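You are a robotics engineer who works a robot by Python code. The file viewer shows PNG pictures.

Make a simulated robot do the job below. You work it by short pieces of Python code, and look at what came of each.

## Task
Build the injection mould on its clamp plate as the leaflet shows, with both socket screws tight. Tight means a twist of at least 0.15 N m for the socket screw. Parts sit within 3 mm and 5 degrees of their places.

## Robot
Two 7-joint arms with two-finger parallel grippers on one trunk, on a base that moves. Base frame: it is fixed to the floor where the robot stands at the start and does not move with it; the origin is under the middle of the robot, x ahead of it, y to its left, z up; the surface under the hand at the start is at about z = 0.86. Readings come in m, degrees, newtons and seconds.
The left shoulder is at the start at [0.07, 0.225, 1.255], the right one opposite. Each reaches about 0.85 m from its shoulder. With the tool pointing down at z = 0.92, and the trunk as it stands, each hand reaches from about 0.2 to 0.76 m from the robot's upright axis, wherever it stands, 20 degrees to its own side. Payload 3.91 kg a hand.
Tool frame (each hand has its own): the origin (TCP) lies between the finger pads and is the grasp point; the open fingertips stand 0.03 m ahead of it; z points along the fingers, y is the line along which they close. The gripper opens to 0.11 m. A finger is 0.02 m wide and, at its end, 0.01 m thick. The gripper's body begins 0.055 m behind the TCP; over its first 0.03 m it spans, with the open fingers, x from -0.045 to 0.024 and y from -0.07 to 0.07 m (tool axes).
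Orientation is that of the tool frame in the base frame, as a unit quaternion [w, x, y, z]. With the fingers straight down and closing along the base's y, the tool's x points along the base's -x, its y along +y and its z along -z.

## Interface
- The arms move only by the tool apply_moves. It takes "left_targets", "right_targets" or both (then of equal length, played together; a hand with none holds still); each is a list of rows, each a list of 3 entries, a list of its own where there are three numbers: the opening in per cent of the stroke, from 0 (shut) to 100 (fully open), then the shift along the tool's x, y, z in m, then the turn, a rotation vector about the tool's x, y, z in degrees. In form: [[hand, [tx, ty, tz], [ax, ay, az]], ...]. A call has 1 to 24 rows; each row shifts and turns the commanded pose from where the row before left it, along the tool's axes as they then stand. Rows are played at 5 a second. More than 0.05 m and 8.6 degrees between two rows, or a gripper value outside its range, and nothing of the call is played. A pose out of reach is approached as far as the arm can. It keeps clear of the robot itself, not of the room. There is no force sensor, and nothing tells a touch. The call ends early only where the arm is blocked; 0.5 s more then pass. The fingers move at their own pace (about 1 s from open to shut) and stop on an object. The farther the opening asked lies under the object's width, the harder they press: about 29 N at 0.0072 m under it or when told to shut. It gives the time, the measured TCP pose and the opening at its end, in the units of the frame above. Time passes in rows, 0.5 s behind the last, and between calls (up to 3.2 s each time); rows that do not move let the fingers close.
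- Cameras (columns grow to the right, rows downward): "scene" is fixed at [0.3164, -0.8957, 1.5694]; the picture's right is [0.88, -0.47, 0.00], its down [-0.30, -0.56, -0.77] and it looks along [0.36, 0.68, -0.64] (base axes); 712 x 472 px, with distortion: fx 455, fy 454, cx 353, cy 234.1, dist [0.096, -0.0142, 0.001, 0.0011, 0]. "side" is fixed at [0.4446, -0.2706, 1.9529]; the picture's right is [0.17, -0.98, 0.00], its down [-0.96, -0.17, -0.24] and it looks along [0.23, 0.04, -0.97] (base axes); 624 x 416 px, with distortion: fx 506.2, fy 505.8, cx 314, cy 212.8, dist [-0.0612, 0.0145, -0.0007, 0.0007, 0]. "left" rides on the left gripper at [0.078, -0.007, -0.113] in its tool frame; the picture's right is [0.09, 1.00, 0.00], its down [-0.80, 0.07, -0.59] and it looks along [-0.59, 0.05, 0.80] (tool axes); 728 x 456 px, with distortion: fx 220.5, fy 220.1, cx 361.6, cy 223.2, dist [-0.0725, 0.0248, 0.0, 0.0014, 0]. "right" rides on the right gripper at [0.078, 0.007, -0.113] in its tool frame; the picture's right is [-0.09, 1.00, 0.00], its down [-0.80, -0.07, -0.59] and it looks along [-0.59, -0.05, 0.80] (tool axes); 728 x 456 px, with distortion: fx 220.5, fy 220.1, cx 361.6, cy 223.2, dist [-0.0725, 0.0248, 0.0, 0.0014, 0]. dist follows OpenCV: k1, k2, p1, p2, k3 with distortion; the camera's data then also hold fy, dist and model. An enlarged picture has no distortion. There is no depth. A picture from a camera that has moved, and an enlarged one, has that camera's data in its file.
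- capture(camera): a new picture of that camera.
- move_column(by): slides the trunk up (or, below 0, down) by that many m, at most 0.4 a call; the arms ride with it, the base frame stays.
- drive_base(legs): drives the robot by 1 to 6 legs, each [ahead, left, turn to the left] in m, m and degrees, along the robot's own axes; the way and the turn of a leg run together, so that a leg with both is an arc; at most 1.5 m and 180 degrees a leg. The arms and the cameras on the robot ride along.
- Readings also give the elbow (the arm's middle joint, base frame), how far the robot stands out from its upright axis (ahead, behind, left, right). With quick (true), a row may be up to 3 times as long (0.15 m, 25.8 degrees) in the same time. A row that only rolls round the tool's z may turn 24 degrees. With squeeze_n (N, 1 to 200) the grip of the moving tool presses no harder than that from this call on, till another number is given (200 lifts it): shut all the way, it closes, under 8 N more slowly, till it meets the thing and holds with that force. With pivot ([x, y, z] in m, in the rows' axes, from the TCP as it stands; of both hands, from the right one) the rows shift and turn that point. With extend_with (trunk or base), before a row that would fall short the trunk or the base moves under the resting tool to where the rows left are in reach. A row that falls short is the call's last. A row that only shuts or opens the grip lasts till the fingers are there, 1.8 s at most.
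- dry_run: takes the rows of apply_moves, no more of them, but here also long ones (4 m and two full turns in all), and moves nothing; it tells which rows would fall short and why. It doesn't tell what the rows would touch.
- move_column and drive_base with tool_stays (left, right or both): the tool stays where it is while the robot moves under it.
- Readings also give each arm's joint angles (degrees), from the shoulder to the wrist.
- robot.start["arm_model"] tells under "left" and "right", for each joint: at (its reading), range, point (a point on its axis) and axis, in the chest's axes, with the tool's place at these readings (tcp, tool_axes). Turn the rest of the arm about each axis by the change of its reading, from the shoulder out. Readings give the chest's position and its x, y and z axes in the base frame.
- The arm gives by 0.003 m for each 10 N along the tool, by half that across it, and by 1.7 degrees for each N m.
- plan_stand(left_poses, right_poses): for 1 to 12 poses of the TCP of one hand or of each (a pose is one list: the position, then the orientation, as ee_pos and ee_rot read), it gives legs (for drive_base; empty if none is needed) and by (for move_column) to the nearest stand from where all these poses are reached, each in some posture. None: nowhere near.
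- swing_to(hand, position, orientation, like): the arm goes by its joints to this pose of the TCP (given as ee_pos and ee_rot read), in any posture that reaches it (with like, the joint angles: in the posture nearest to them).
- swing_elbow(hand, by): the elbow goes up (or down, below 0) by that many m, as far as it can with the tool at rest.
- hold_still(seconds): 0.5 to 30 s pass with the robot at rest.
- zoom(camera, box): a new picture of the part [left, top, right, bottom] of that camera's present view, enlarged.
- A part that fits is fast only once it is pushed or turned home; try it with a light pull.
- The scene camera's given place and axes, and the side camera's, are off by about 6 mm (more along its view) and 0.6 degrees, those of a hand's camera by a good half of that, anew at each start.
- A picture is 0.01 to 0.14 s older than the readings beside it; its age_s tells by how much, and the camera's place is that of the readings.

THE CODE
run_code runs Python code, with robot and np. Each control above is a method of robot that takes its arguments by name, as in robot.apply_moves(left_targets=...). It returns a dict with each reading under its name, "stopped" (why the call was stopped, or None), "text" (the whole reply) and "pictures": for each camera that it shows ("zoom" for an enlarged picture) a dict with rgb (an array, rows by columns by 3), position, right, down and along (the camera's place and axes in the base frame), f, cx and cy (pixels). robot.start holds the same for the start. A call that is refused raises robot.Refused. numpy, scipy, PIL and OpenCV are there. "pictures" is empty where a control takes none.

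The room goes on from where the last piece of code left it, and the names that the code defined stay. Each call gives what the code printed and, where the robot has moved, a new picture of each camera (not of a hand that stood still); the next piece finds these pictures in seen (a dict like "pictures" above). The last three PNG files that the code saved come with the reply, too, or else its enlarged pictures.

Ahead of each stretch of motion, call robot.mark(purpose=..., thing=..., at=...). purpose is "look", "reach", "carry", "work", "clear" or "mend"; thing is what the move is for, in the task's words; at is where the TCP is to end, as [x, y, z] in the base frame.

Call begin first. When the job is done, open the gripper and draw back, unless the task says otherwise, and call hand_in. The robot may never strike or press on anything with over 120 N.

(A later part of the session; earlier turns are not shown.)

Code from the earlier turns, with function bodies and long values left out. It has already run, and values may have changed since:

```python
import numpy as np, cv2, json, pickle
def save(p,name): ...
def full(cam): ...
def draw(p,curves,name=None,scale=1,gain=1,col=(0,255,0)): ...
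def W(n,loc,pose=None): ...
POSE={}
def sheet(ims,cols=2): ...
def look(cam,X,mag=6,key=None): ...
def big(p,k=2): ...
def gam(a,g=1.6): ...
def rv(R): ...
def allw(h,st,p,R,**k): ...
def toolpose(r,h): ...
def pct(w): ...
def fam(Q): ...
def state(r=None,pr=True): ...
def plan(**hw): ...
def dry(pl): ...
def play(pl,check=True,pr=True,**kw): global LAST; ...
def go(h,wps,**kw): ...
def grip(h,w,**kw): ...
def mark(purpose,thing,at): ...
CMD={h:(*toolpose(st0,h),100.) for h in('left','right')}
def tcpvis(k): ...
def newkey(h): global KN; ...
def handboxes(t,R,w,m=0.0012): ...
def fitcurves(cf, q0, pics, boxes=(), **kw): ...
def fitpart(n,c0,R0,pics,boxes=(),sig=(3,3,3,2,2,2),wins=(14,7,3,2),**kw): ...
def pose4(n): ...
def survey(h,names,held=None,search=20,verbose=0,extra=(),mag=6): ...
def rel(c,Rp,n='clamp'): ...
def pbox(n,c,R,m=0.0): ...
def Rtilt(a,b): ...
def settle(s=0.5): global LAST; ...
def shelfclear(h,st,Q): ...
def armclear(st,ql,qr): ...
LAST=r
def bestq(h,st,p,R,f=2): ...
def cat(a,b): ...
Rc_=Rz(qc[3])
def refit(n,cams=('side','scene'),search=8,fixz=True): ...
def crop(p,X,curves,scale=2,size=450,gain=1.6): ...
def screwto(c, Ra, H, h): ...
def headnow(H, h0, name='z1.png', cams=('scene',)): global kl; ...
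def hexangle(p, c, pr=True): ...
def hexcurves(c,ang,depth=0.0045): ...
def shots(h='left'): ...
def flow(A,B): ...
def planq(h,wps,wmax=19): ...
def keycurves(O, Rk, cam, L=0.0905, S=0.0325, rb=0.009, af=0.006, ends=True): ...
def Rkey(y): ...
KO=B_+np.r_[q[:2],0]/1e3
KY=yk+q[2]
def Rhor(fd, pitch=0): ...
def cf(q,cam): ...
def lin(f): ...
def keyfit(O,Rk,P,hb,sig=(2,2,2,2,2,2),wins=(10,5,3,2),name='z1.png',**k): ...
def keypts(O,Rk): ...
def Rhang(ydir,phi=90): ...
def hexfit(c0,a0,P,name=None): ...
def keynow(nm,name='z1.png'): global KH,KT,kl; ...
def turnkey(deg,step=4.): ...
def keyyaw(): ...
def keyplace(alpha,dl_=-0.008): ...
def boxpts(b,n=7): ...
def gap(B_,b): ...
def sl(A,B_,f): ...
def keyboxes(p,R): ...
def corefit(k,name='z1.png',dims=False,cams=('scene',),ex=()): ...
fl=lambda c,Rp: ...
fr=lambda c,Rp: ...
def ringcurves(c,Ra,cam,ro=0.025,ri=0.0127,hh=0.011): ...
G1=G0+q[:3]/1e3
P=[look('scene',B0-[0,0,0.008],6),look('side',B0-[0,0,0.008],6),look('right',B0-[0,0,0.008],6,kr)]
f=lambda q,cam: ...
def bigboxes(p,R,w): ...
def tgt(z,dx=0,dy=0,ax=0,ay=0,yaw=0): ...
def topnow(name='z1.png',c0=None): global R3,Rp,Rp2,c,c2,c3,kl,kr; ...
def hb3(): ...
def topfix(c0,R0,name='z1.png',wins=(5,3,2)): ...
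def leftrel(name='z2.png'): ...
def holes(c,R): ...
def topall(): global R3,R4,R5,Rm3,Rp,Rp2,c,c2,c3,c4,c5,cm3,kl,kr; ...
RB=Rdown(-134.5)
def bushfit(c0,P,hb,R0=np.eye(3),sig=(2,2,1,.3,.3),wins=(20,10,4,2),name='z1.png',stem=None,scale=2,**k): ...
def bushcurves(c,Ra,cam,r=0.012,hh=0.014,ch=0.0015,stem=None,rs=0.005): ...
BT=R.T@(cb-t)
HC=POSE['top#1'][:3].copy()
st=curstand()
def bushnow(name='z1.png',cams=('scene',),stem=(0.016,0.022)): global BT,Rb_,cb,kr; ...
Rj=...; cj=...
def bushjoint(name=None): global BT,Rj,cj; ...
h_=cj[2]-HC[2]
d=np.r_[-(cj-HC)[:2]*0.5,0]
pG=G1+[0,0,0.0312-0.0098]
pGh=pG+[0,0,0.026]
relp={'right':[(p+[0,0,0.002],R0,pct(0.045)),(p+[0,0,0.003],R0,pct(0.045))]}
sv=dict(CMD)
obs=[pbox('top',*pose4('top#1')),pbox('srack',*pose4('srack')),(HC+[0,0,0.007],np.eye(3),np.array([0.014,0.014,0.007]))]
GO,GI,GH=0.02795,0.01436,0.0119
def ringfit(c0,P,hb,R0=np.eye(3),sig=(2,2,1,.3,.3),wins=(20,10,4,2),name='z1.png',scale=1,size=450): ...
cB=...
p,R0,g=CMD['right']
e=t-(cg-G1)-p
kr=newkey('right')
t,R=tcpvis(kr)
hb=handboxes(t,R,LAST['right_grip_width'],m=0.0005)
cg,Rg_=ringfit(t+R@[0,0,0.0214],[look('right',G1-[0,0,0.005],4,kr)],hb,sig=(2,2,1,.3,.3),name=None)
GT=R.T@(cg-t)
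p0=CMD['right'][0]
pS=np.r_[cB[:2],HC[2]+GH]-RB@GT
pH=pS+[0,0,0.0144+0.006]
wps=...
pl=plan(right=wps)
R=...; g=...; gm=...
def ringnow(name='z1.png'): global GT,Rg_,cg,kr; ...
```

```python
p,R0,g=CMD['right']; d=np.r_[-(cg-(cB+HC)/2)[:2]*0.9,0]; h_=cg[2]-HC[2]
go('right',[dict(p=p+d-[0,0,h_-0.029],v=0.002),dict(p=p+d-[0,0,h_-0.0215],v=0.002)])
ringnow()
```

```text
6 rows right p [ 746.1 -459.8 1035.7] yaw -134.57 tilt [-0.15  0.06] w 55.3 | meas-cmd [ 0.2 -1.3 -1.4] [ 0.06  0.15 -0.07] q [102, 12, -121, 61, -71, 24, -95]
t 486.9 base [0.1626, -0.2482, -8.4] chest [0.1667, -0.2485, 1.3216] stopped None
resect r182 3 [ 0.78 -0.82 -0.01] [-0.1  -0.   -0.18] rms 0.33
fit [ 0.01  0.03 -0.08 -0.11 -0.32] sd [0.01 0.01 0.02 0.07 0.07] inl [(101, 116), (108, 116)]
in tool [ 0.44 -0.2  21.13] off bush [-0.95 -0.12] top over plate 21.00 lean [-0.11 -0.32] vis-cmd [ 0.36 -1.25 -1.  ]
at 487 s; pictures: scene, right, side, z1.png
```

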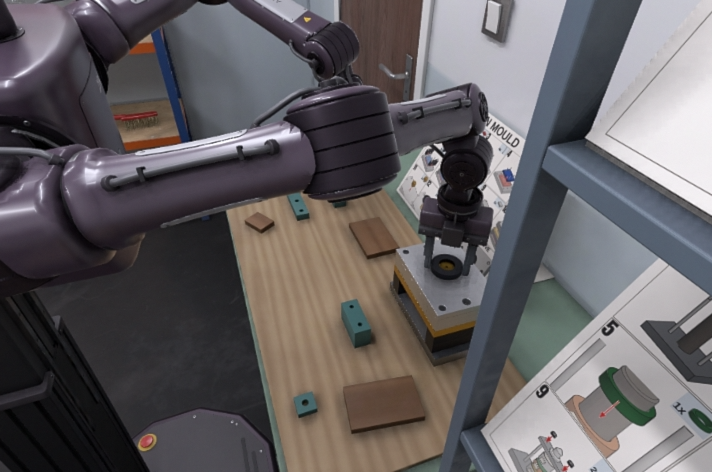

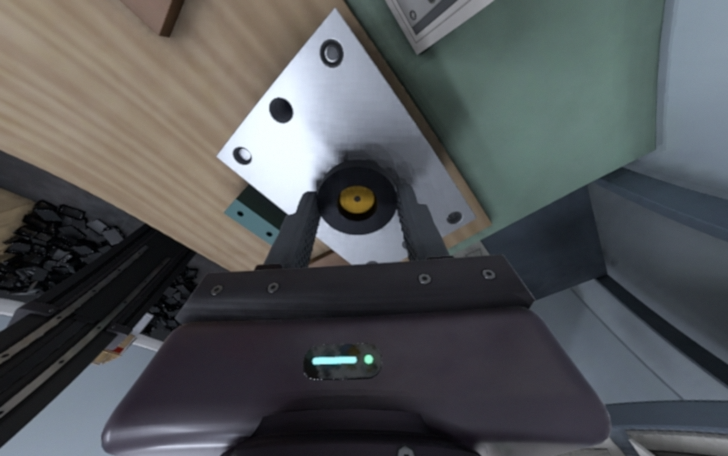

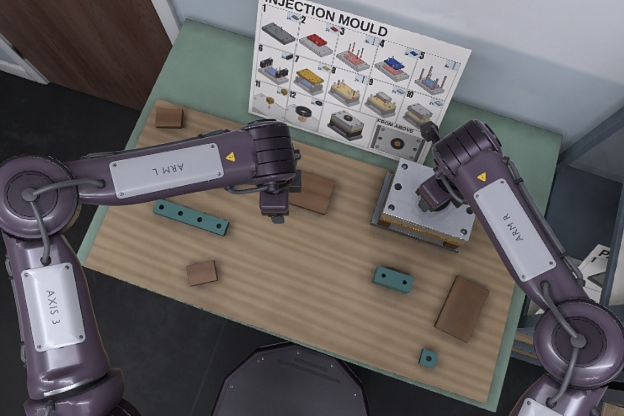

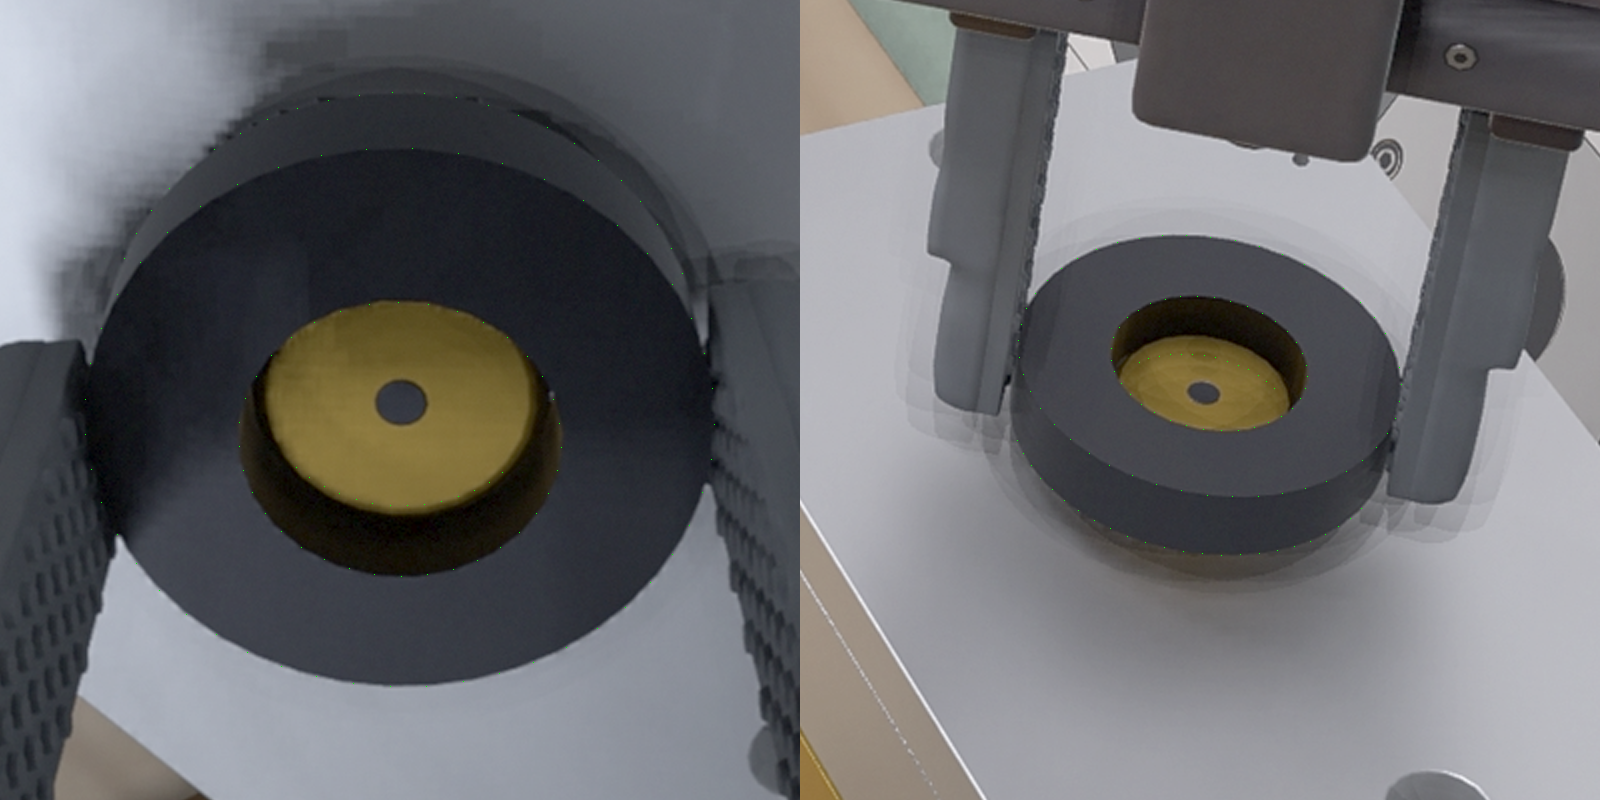

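```python
p,R0,g=CMD['right']; d=np.r_[-(cg-HC)[:2]*0.7,0]; h_=cg[2]-HC[2]
go('right',[dict(p=p+d-[0,0,0.003],v=0.003),dict(p=p+d-[0,0,h_-0.0097],v=0.003)])
ringnow()
```

```text
4 rows right p [ 746.5 -458.4 1027.9] yaw -134.57 tilt [-0.11 -0.04] w 55.5 | meas-cmd [ 0.1 -0.3  2.1] [-0.04  0.11 -0.07] q [101, 11, -121, 59, -70, 24, -95]
t 488.0 base [0.1626, -0.2482, -8.4] chest [0.1661, -0.2483, 1.3217] stopped None
resect r183 3 [-0.69 -1.65 -0.62] [-0.17  0.16 -0.16] rms 0.18
fit [ 0.03 -0.01  0.05  0.05 -0.03] sd [0.01 0.01 0.02 0.07 0.07] inl [(91, 116), (80, 116)]
in tool [ 0.46 -0.17 21.08] off bush [0.44 0.86] top over plate 12.09 lean [ 0.05 -0.03] vis-cmd [ 1.27 -0.52  1.35]
at 488 s; pictures: scene, right, side, z1.png
```

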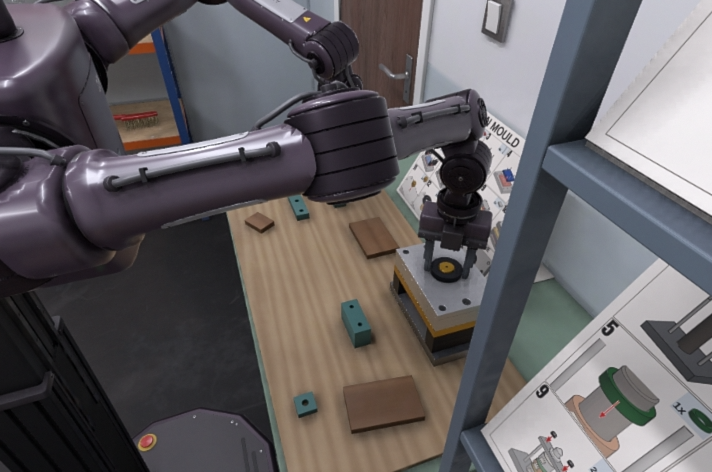

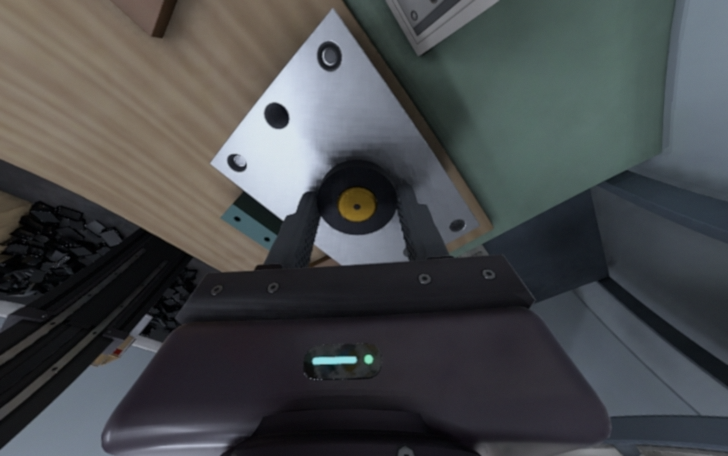

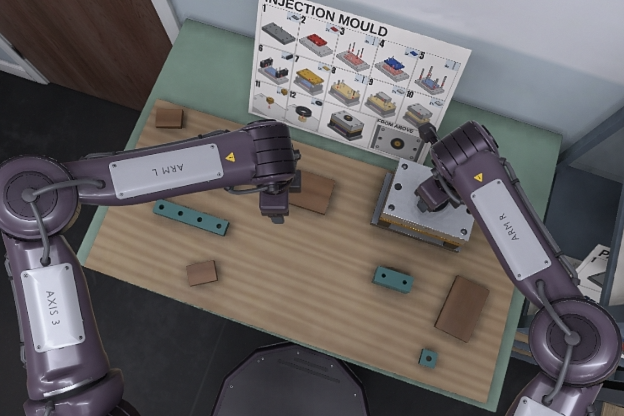

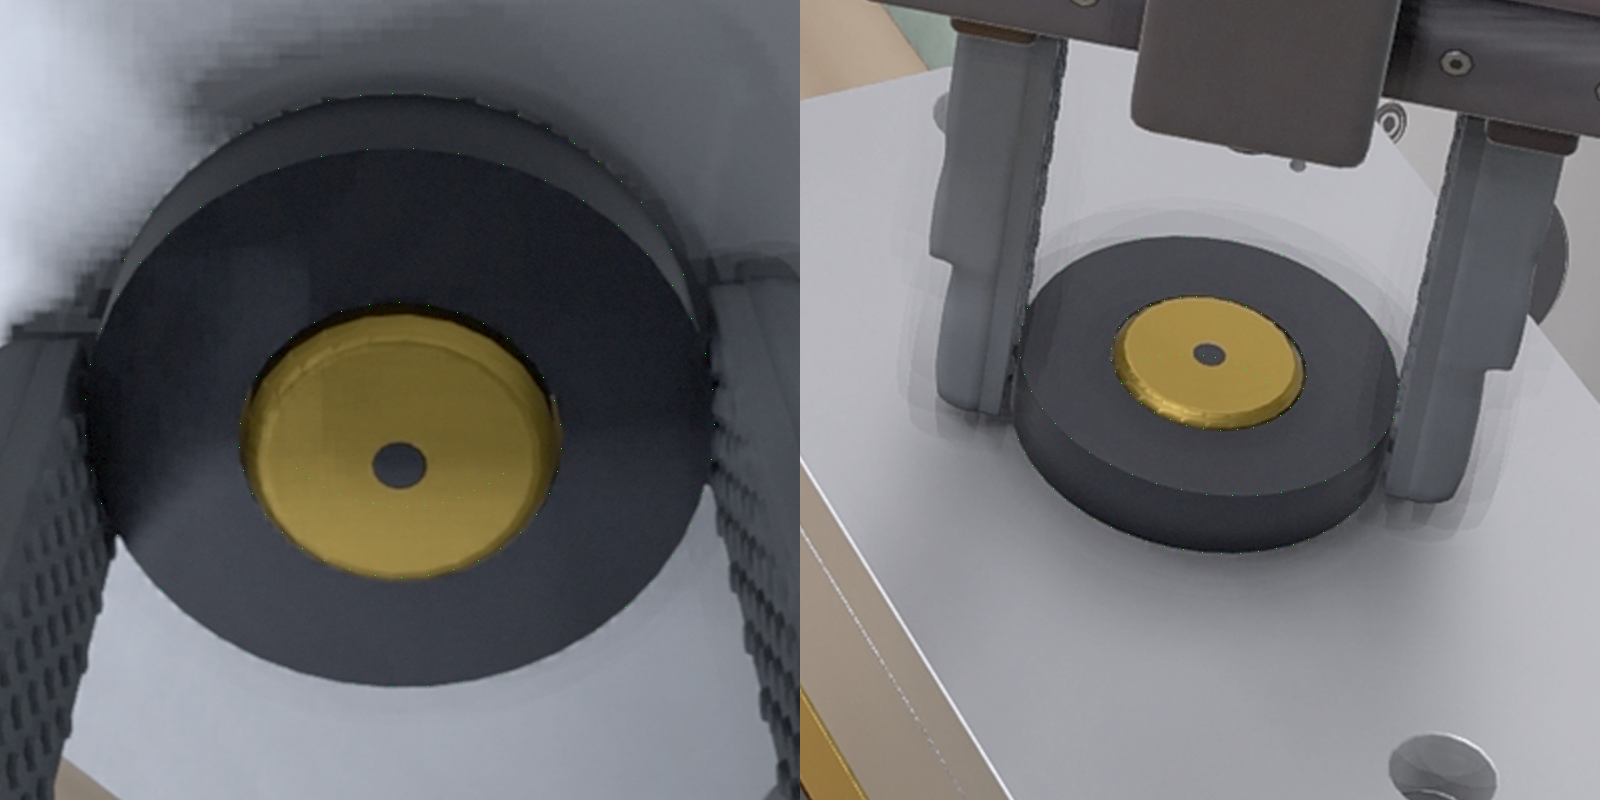

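```python
p,R0,g=CMD['right']; pE=np.array([0.54,-0.44,1.08])
relp={'right':[(p+[0,0,0.0015],R0,pct(0.078)),(p+[0,0,0.0025],R0,pct(0.078)),(p+[0,0,0.004],R0,pct(0.078))]}
sv=dict(CMD); CMD['right']=relp['right'][-1]
pl=plan(right=[dict(p=p+[0,0,0.048],b=0.02,v=0.02,g=pct(0.085)),dict(p=pE)]); CMD.update(sv); pl=cat(relp,pl)
for p_,R,g in pl['right']:
    q,m=bestq('right',st,p_,R); Q=allw('right',st,p_,R); Q=Q[fam(Q)==2]; print(np.round(p_*1e3),round(m),round(1e3*shelfclear('right',st,Q).min()))
mark('clear','locating ring',pE); play(pl); settle()
refit('top#1',fixz=False); rel(*pose4('top#1')); HC=POSE['top#1'][:3].copy()
cg,Rg_=ringfit(cg,[look('scene',cg,6),look('side',cg,6)],[(HC+[0,0,0.007],np.eye(3),np.array([0.0125,0.0125,0.0075]))],sig=(1,1,1,.5,.5),name=None,wins=(8,4,2)); rel(cg,Rg_@Rc_)
cB,RB_=bushfit(cB,[look('scene',cg,6),look('side',cg,6)],[(HC+[0,0,0.004],np.eye(3),np.array([0.02,0.02,0.0075]))],sig=(1,1,.3,.1,.1),wins=(8,4,2),name=None); rel(cB,Rc_)
c_,R_=fitpart('clamp',*pose4('clamp'),[look('scene',HC-[0,0,0.08],3),look('side',HC-[0,0,0.08],4)],[(W('clamp',[0,0,0.051]),Rc_,np.array([0.088,0.061,0.0505])),hb3()[-1]],wins=(5,3,2),name=None,sig=(1,1,.3,.1,.1,.5)); rel(c_,R_)
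save(big(look('scene',HC-[0,0,0.05],3.6),2),'a.png'); save(big(look('side',HC-[0,0,0.03],4.5),2),'b.png')
P=look('right',HC-[0,0,0.06],2.0); save(gam(big(P,2),1.3),'c.png')
```

```text
[ 746. -458. 1027.] 19 89
[ 746. -458. 1028.] 19 89
[ 746. -458. 1030.] 19 89
[ 746. -458. 1042.] 18 89
[ 746. -458. 1060.] 18 89
[ 732. -457. 1074.] 18 79
[ 699. -454. 1075.] 19 62
[ 658. -450. 1076.] 20 55
[ 616. -447. 1078.] 20 57
[ 577. -443. 1079.] 20 64
[ 551. -441. 1080.] 21 70
[ 540. -440. 1080.] 21 73
12 rows right p [ 538.6 -440.3 1079.5] yaw -134.46 tilt [ 0.15 -0.06] w 85.5 | meas-cmd [-1.4 -0.3 -0.5] [-0.06 -0.15  0.04] q [118, 37, -118, 121, -70, 14, -63]
t 491.6 base [0.1626, -0.2482, -8.4] chest [0.1663, -0.2487, 1.3223] stopped None
top#1 11 moved [-0.04 -0.01  0.01  0.  ] rms 0.07
rel to clamp [  0.58   0.41 100.99] yaw -0.59 tilt [0. 0.]
fit [ 0.03 -0.08  0.08  0.18  0.03] sd [0.02 0.02 0.03 0.09 0.09] inl [(78, 108), (92, 108)]
rel to clamp [  0.06   1.09 113.15] yaw 0.00 tilt [-0.06  0.17]
fit [ 0.    0.49  0.07 -0.06 -0.07] sd [0.04 0.03 0.06 0.1  0.1 ] inl [(35, 36), (39, 42)]
rel to clamp [  0.42   0.66 115.46] yaw -0.00 tilt [0. 0.]
fit [-0.02 -0.19  0.13 -0.2  -0.08 -0.11] sd [0.05 0.04 0.14 0.08 0.08 0.03] inl [(67, 78), (76, 108)]
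rel to clamp [0.19 0.01 0.13] yaw -0.11 tilt [-0.19 -0.11]
Traceback (most recent call last):
  File "code225", line 13, in <module>
    P=look('right',HC-[0,0,0.06],2.0); save(gam(big(P,2),1.3),'c.png')
                                                ~~~^^^^^
  File "code17", line 3, in big
    def big(p,k=2): return cv2.resize(np.asarray(p['rgb']).astype(np.uint8),None,fx=k,fy=k,interpolation=cv2.INTER_CUBIC)
                                                 ~^^^^^^^
TypeError: 'NoneType' object is not subscriptable
at 492 s; pictures: scene, right, side, a.png, b.png
```

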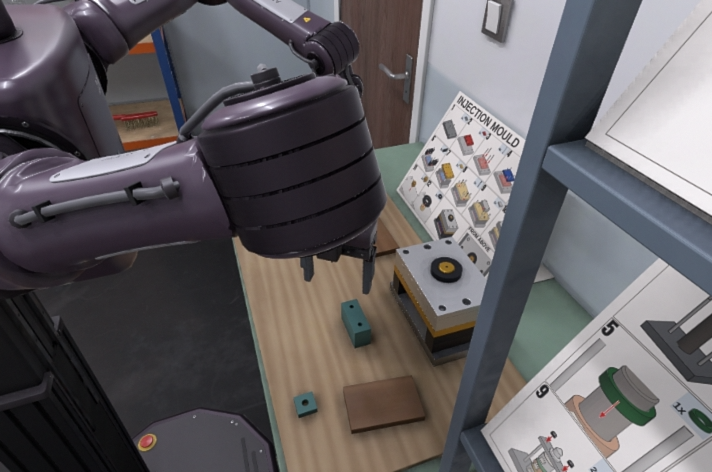

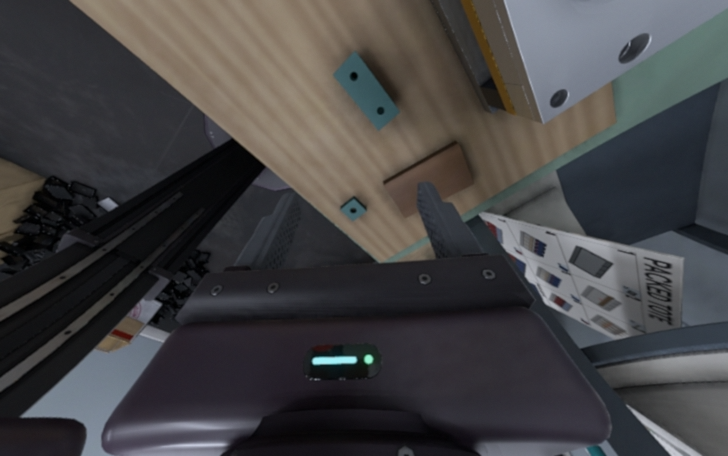

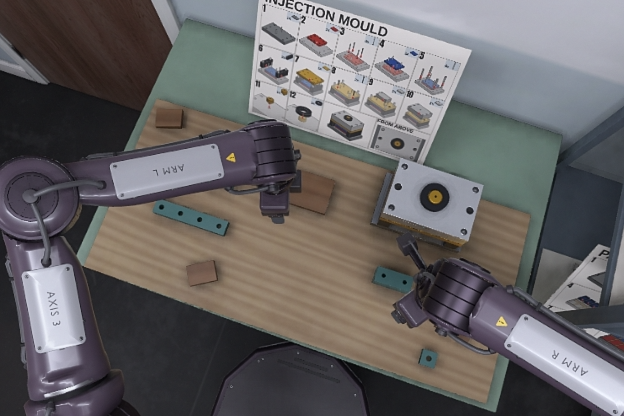

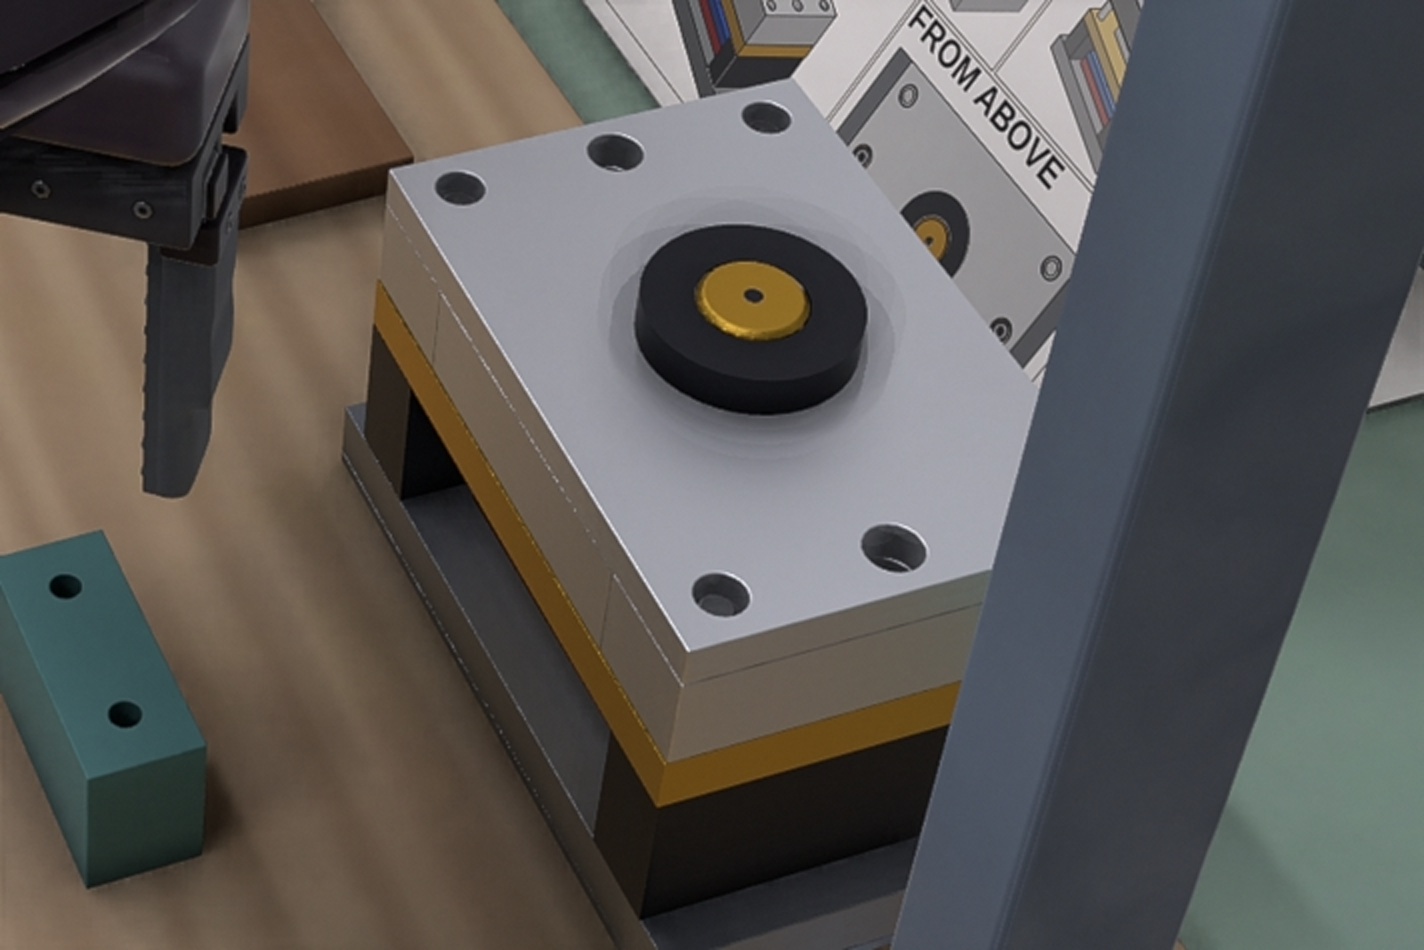

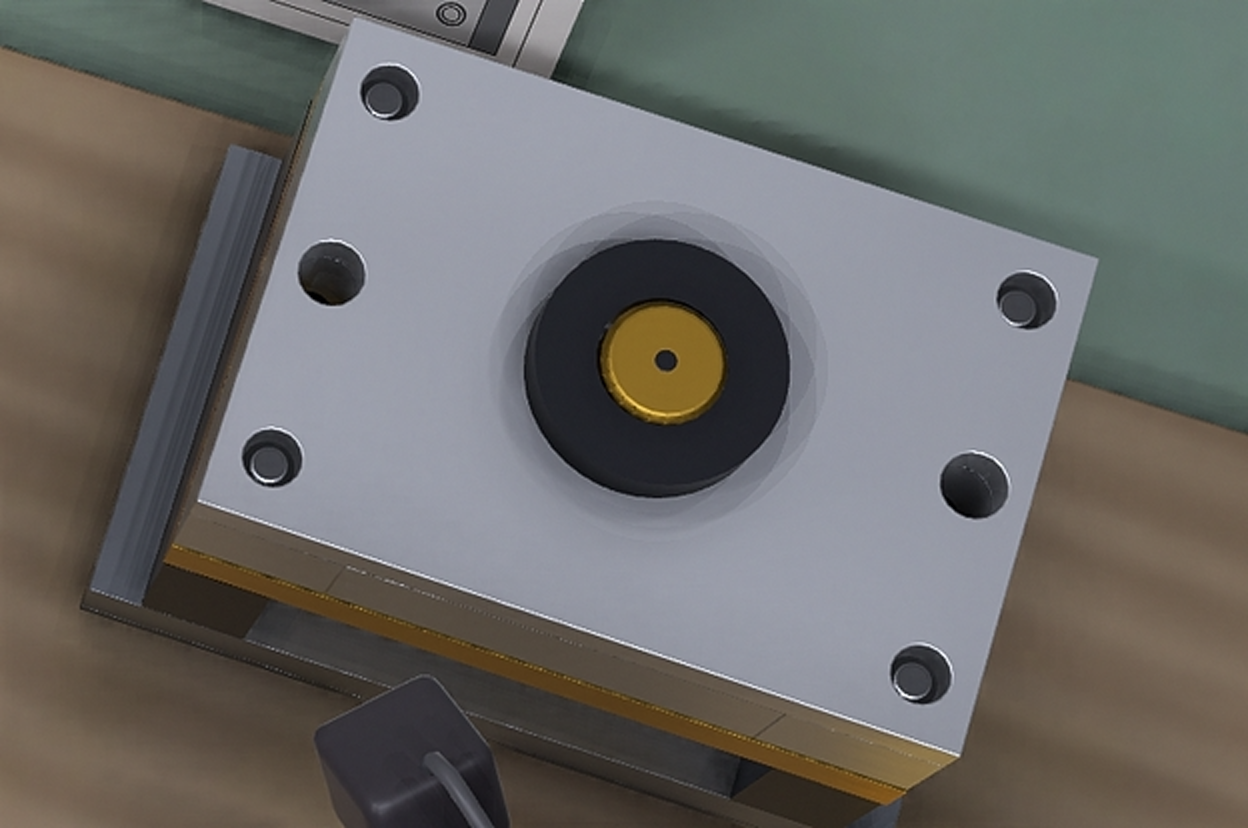

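```python
s0=robot.start['pictures']['side']; s1=full('side')
save(sheet([big(s0,1.5),big(s1,1.5)],cols=1),'a.png')
kl=newkey('left'); p=look('left',KO+[0,0.03,0],2.5,kl)
if p is not None: save(draw(p,[keypts(KO,Rkey(KY))],scale=2,gain=1.2),'b.png')
p=look('scene',KO+[0,0.03,0],6); save(draw(p,[keypts(KO,Rkey(KY))],scale=2,gain=1.2),'c.png')
state()
```

```text
left p [ 688.4 -160.5 1048.8] yaw -79.93 tilt [-0.09  0.07] w 78.8 | meas-cmd [-1.6 -0.5 -1.2] [0.07 0.09 0.07] q [110, 32, -120, 96, -70, 15, 80]
right p [ 538.6 -440.2 1079.1] yaw -134.46 tilt [ 0.15 -0.06] w 85.5 | meas-cmd [-1.4 -0.2 -0.9] [-0.06 -0.15  0.04] q [118, 37, -118, 121, -70, 14, -63]
t 492.1 base [0.1626, -0.2482, -8.4] chest [0.1663, -0.2487, 1.3223] stopped None
at 492 s; pictures: a.png, c.png
```

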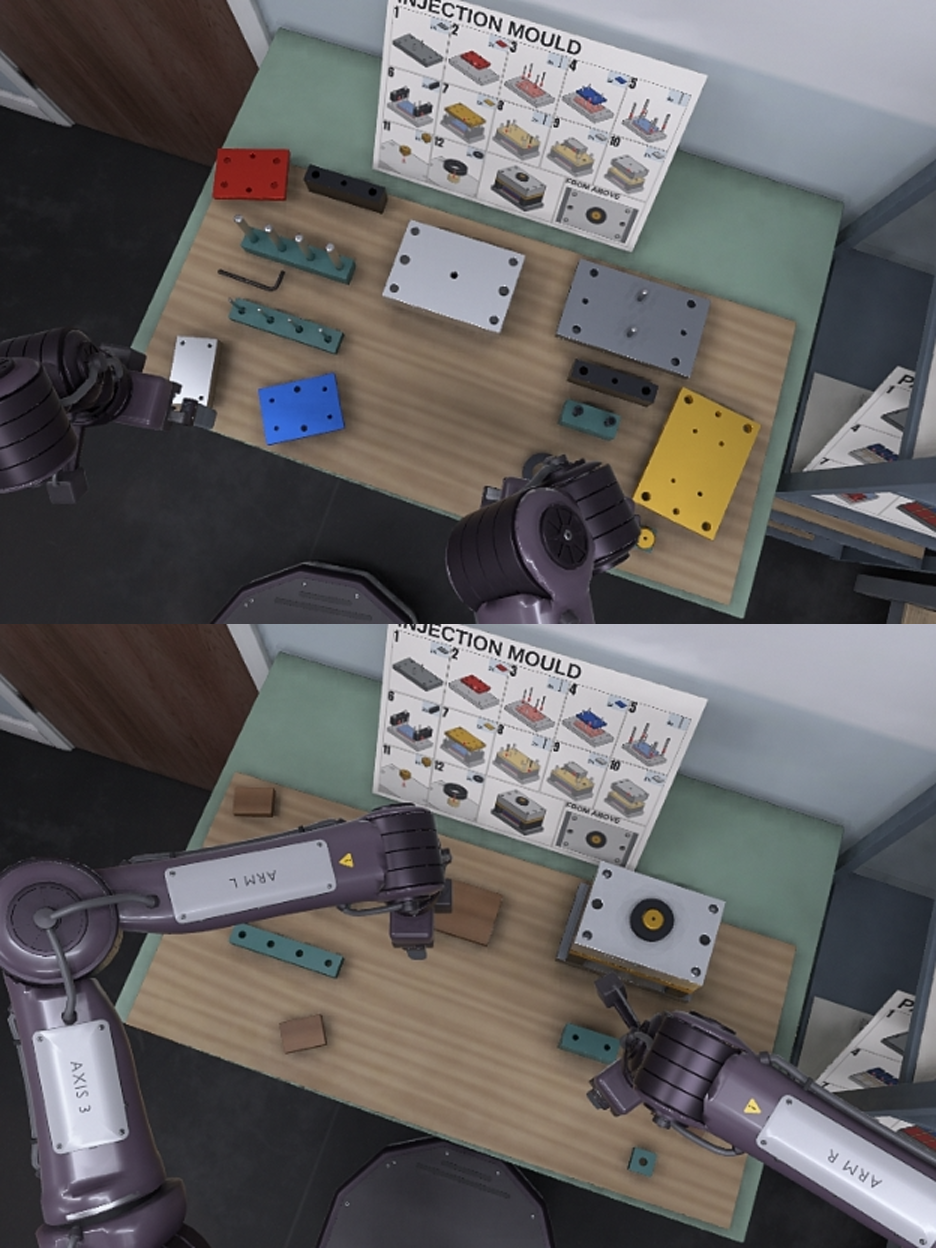

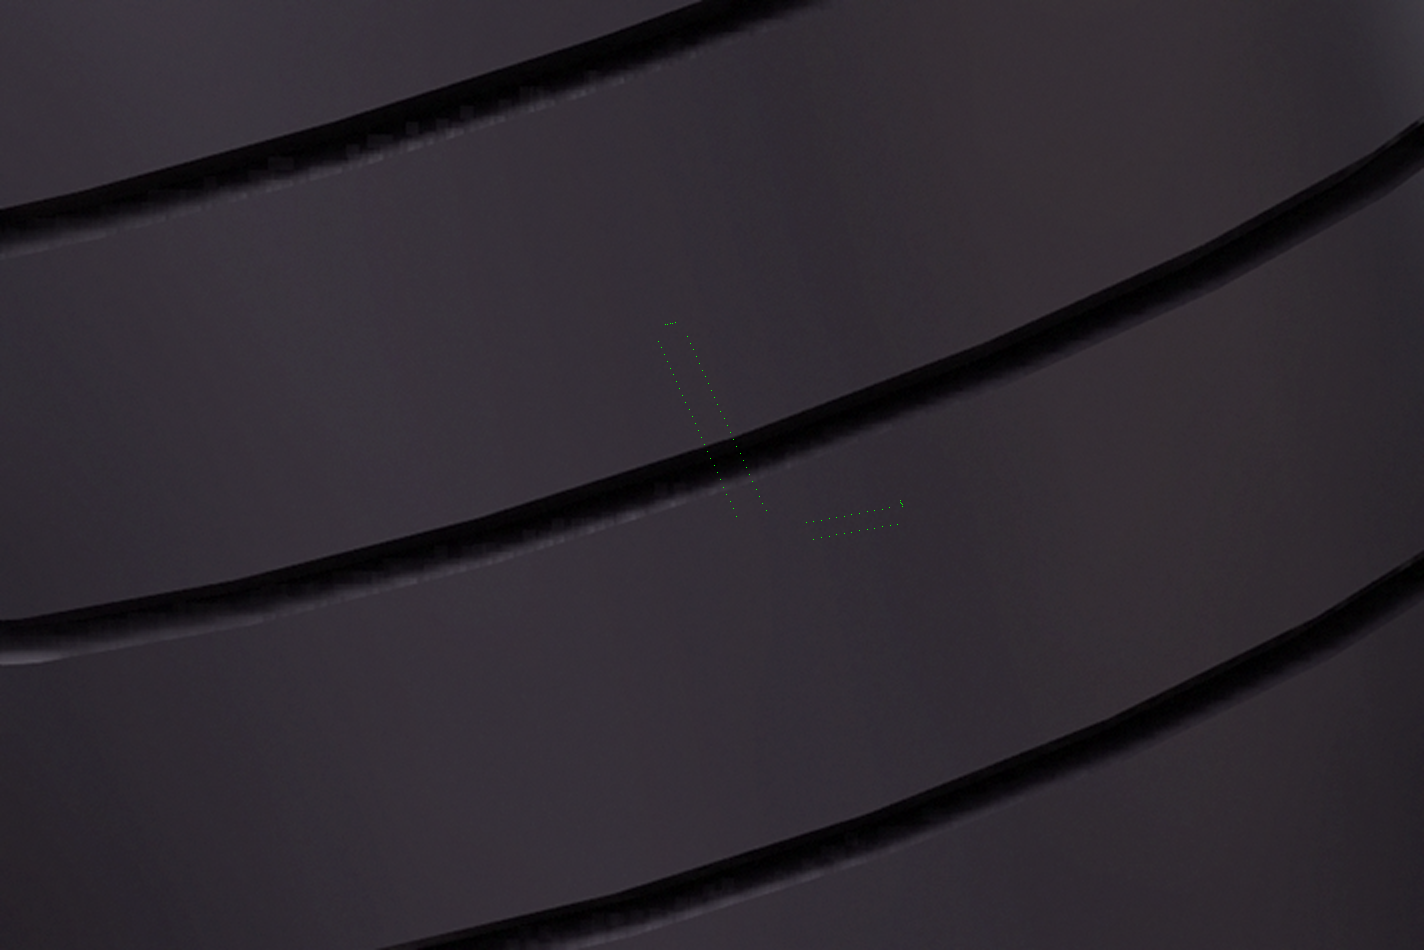

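Request:
hand_in()

```text
Handed in.
```

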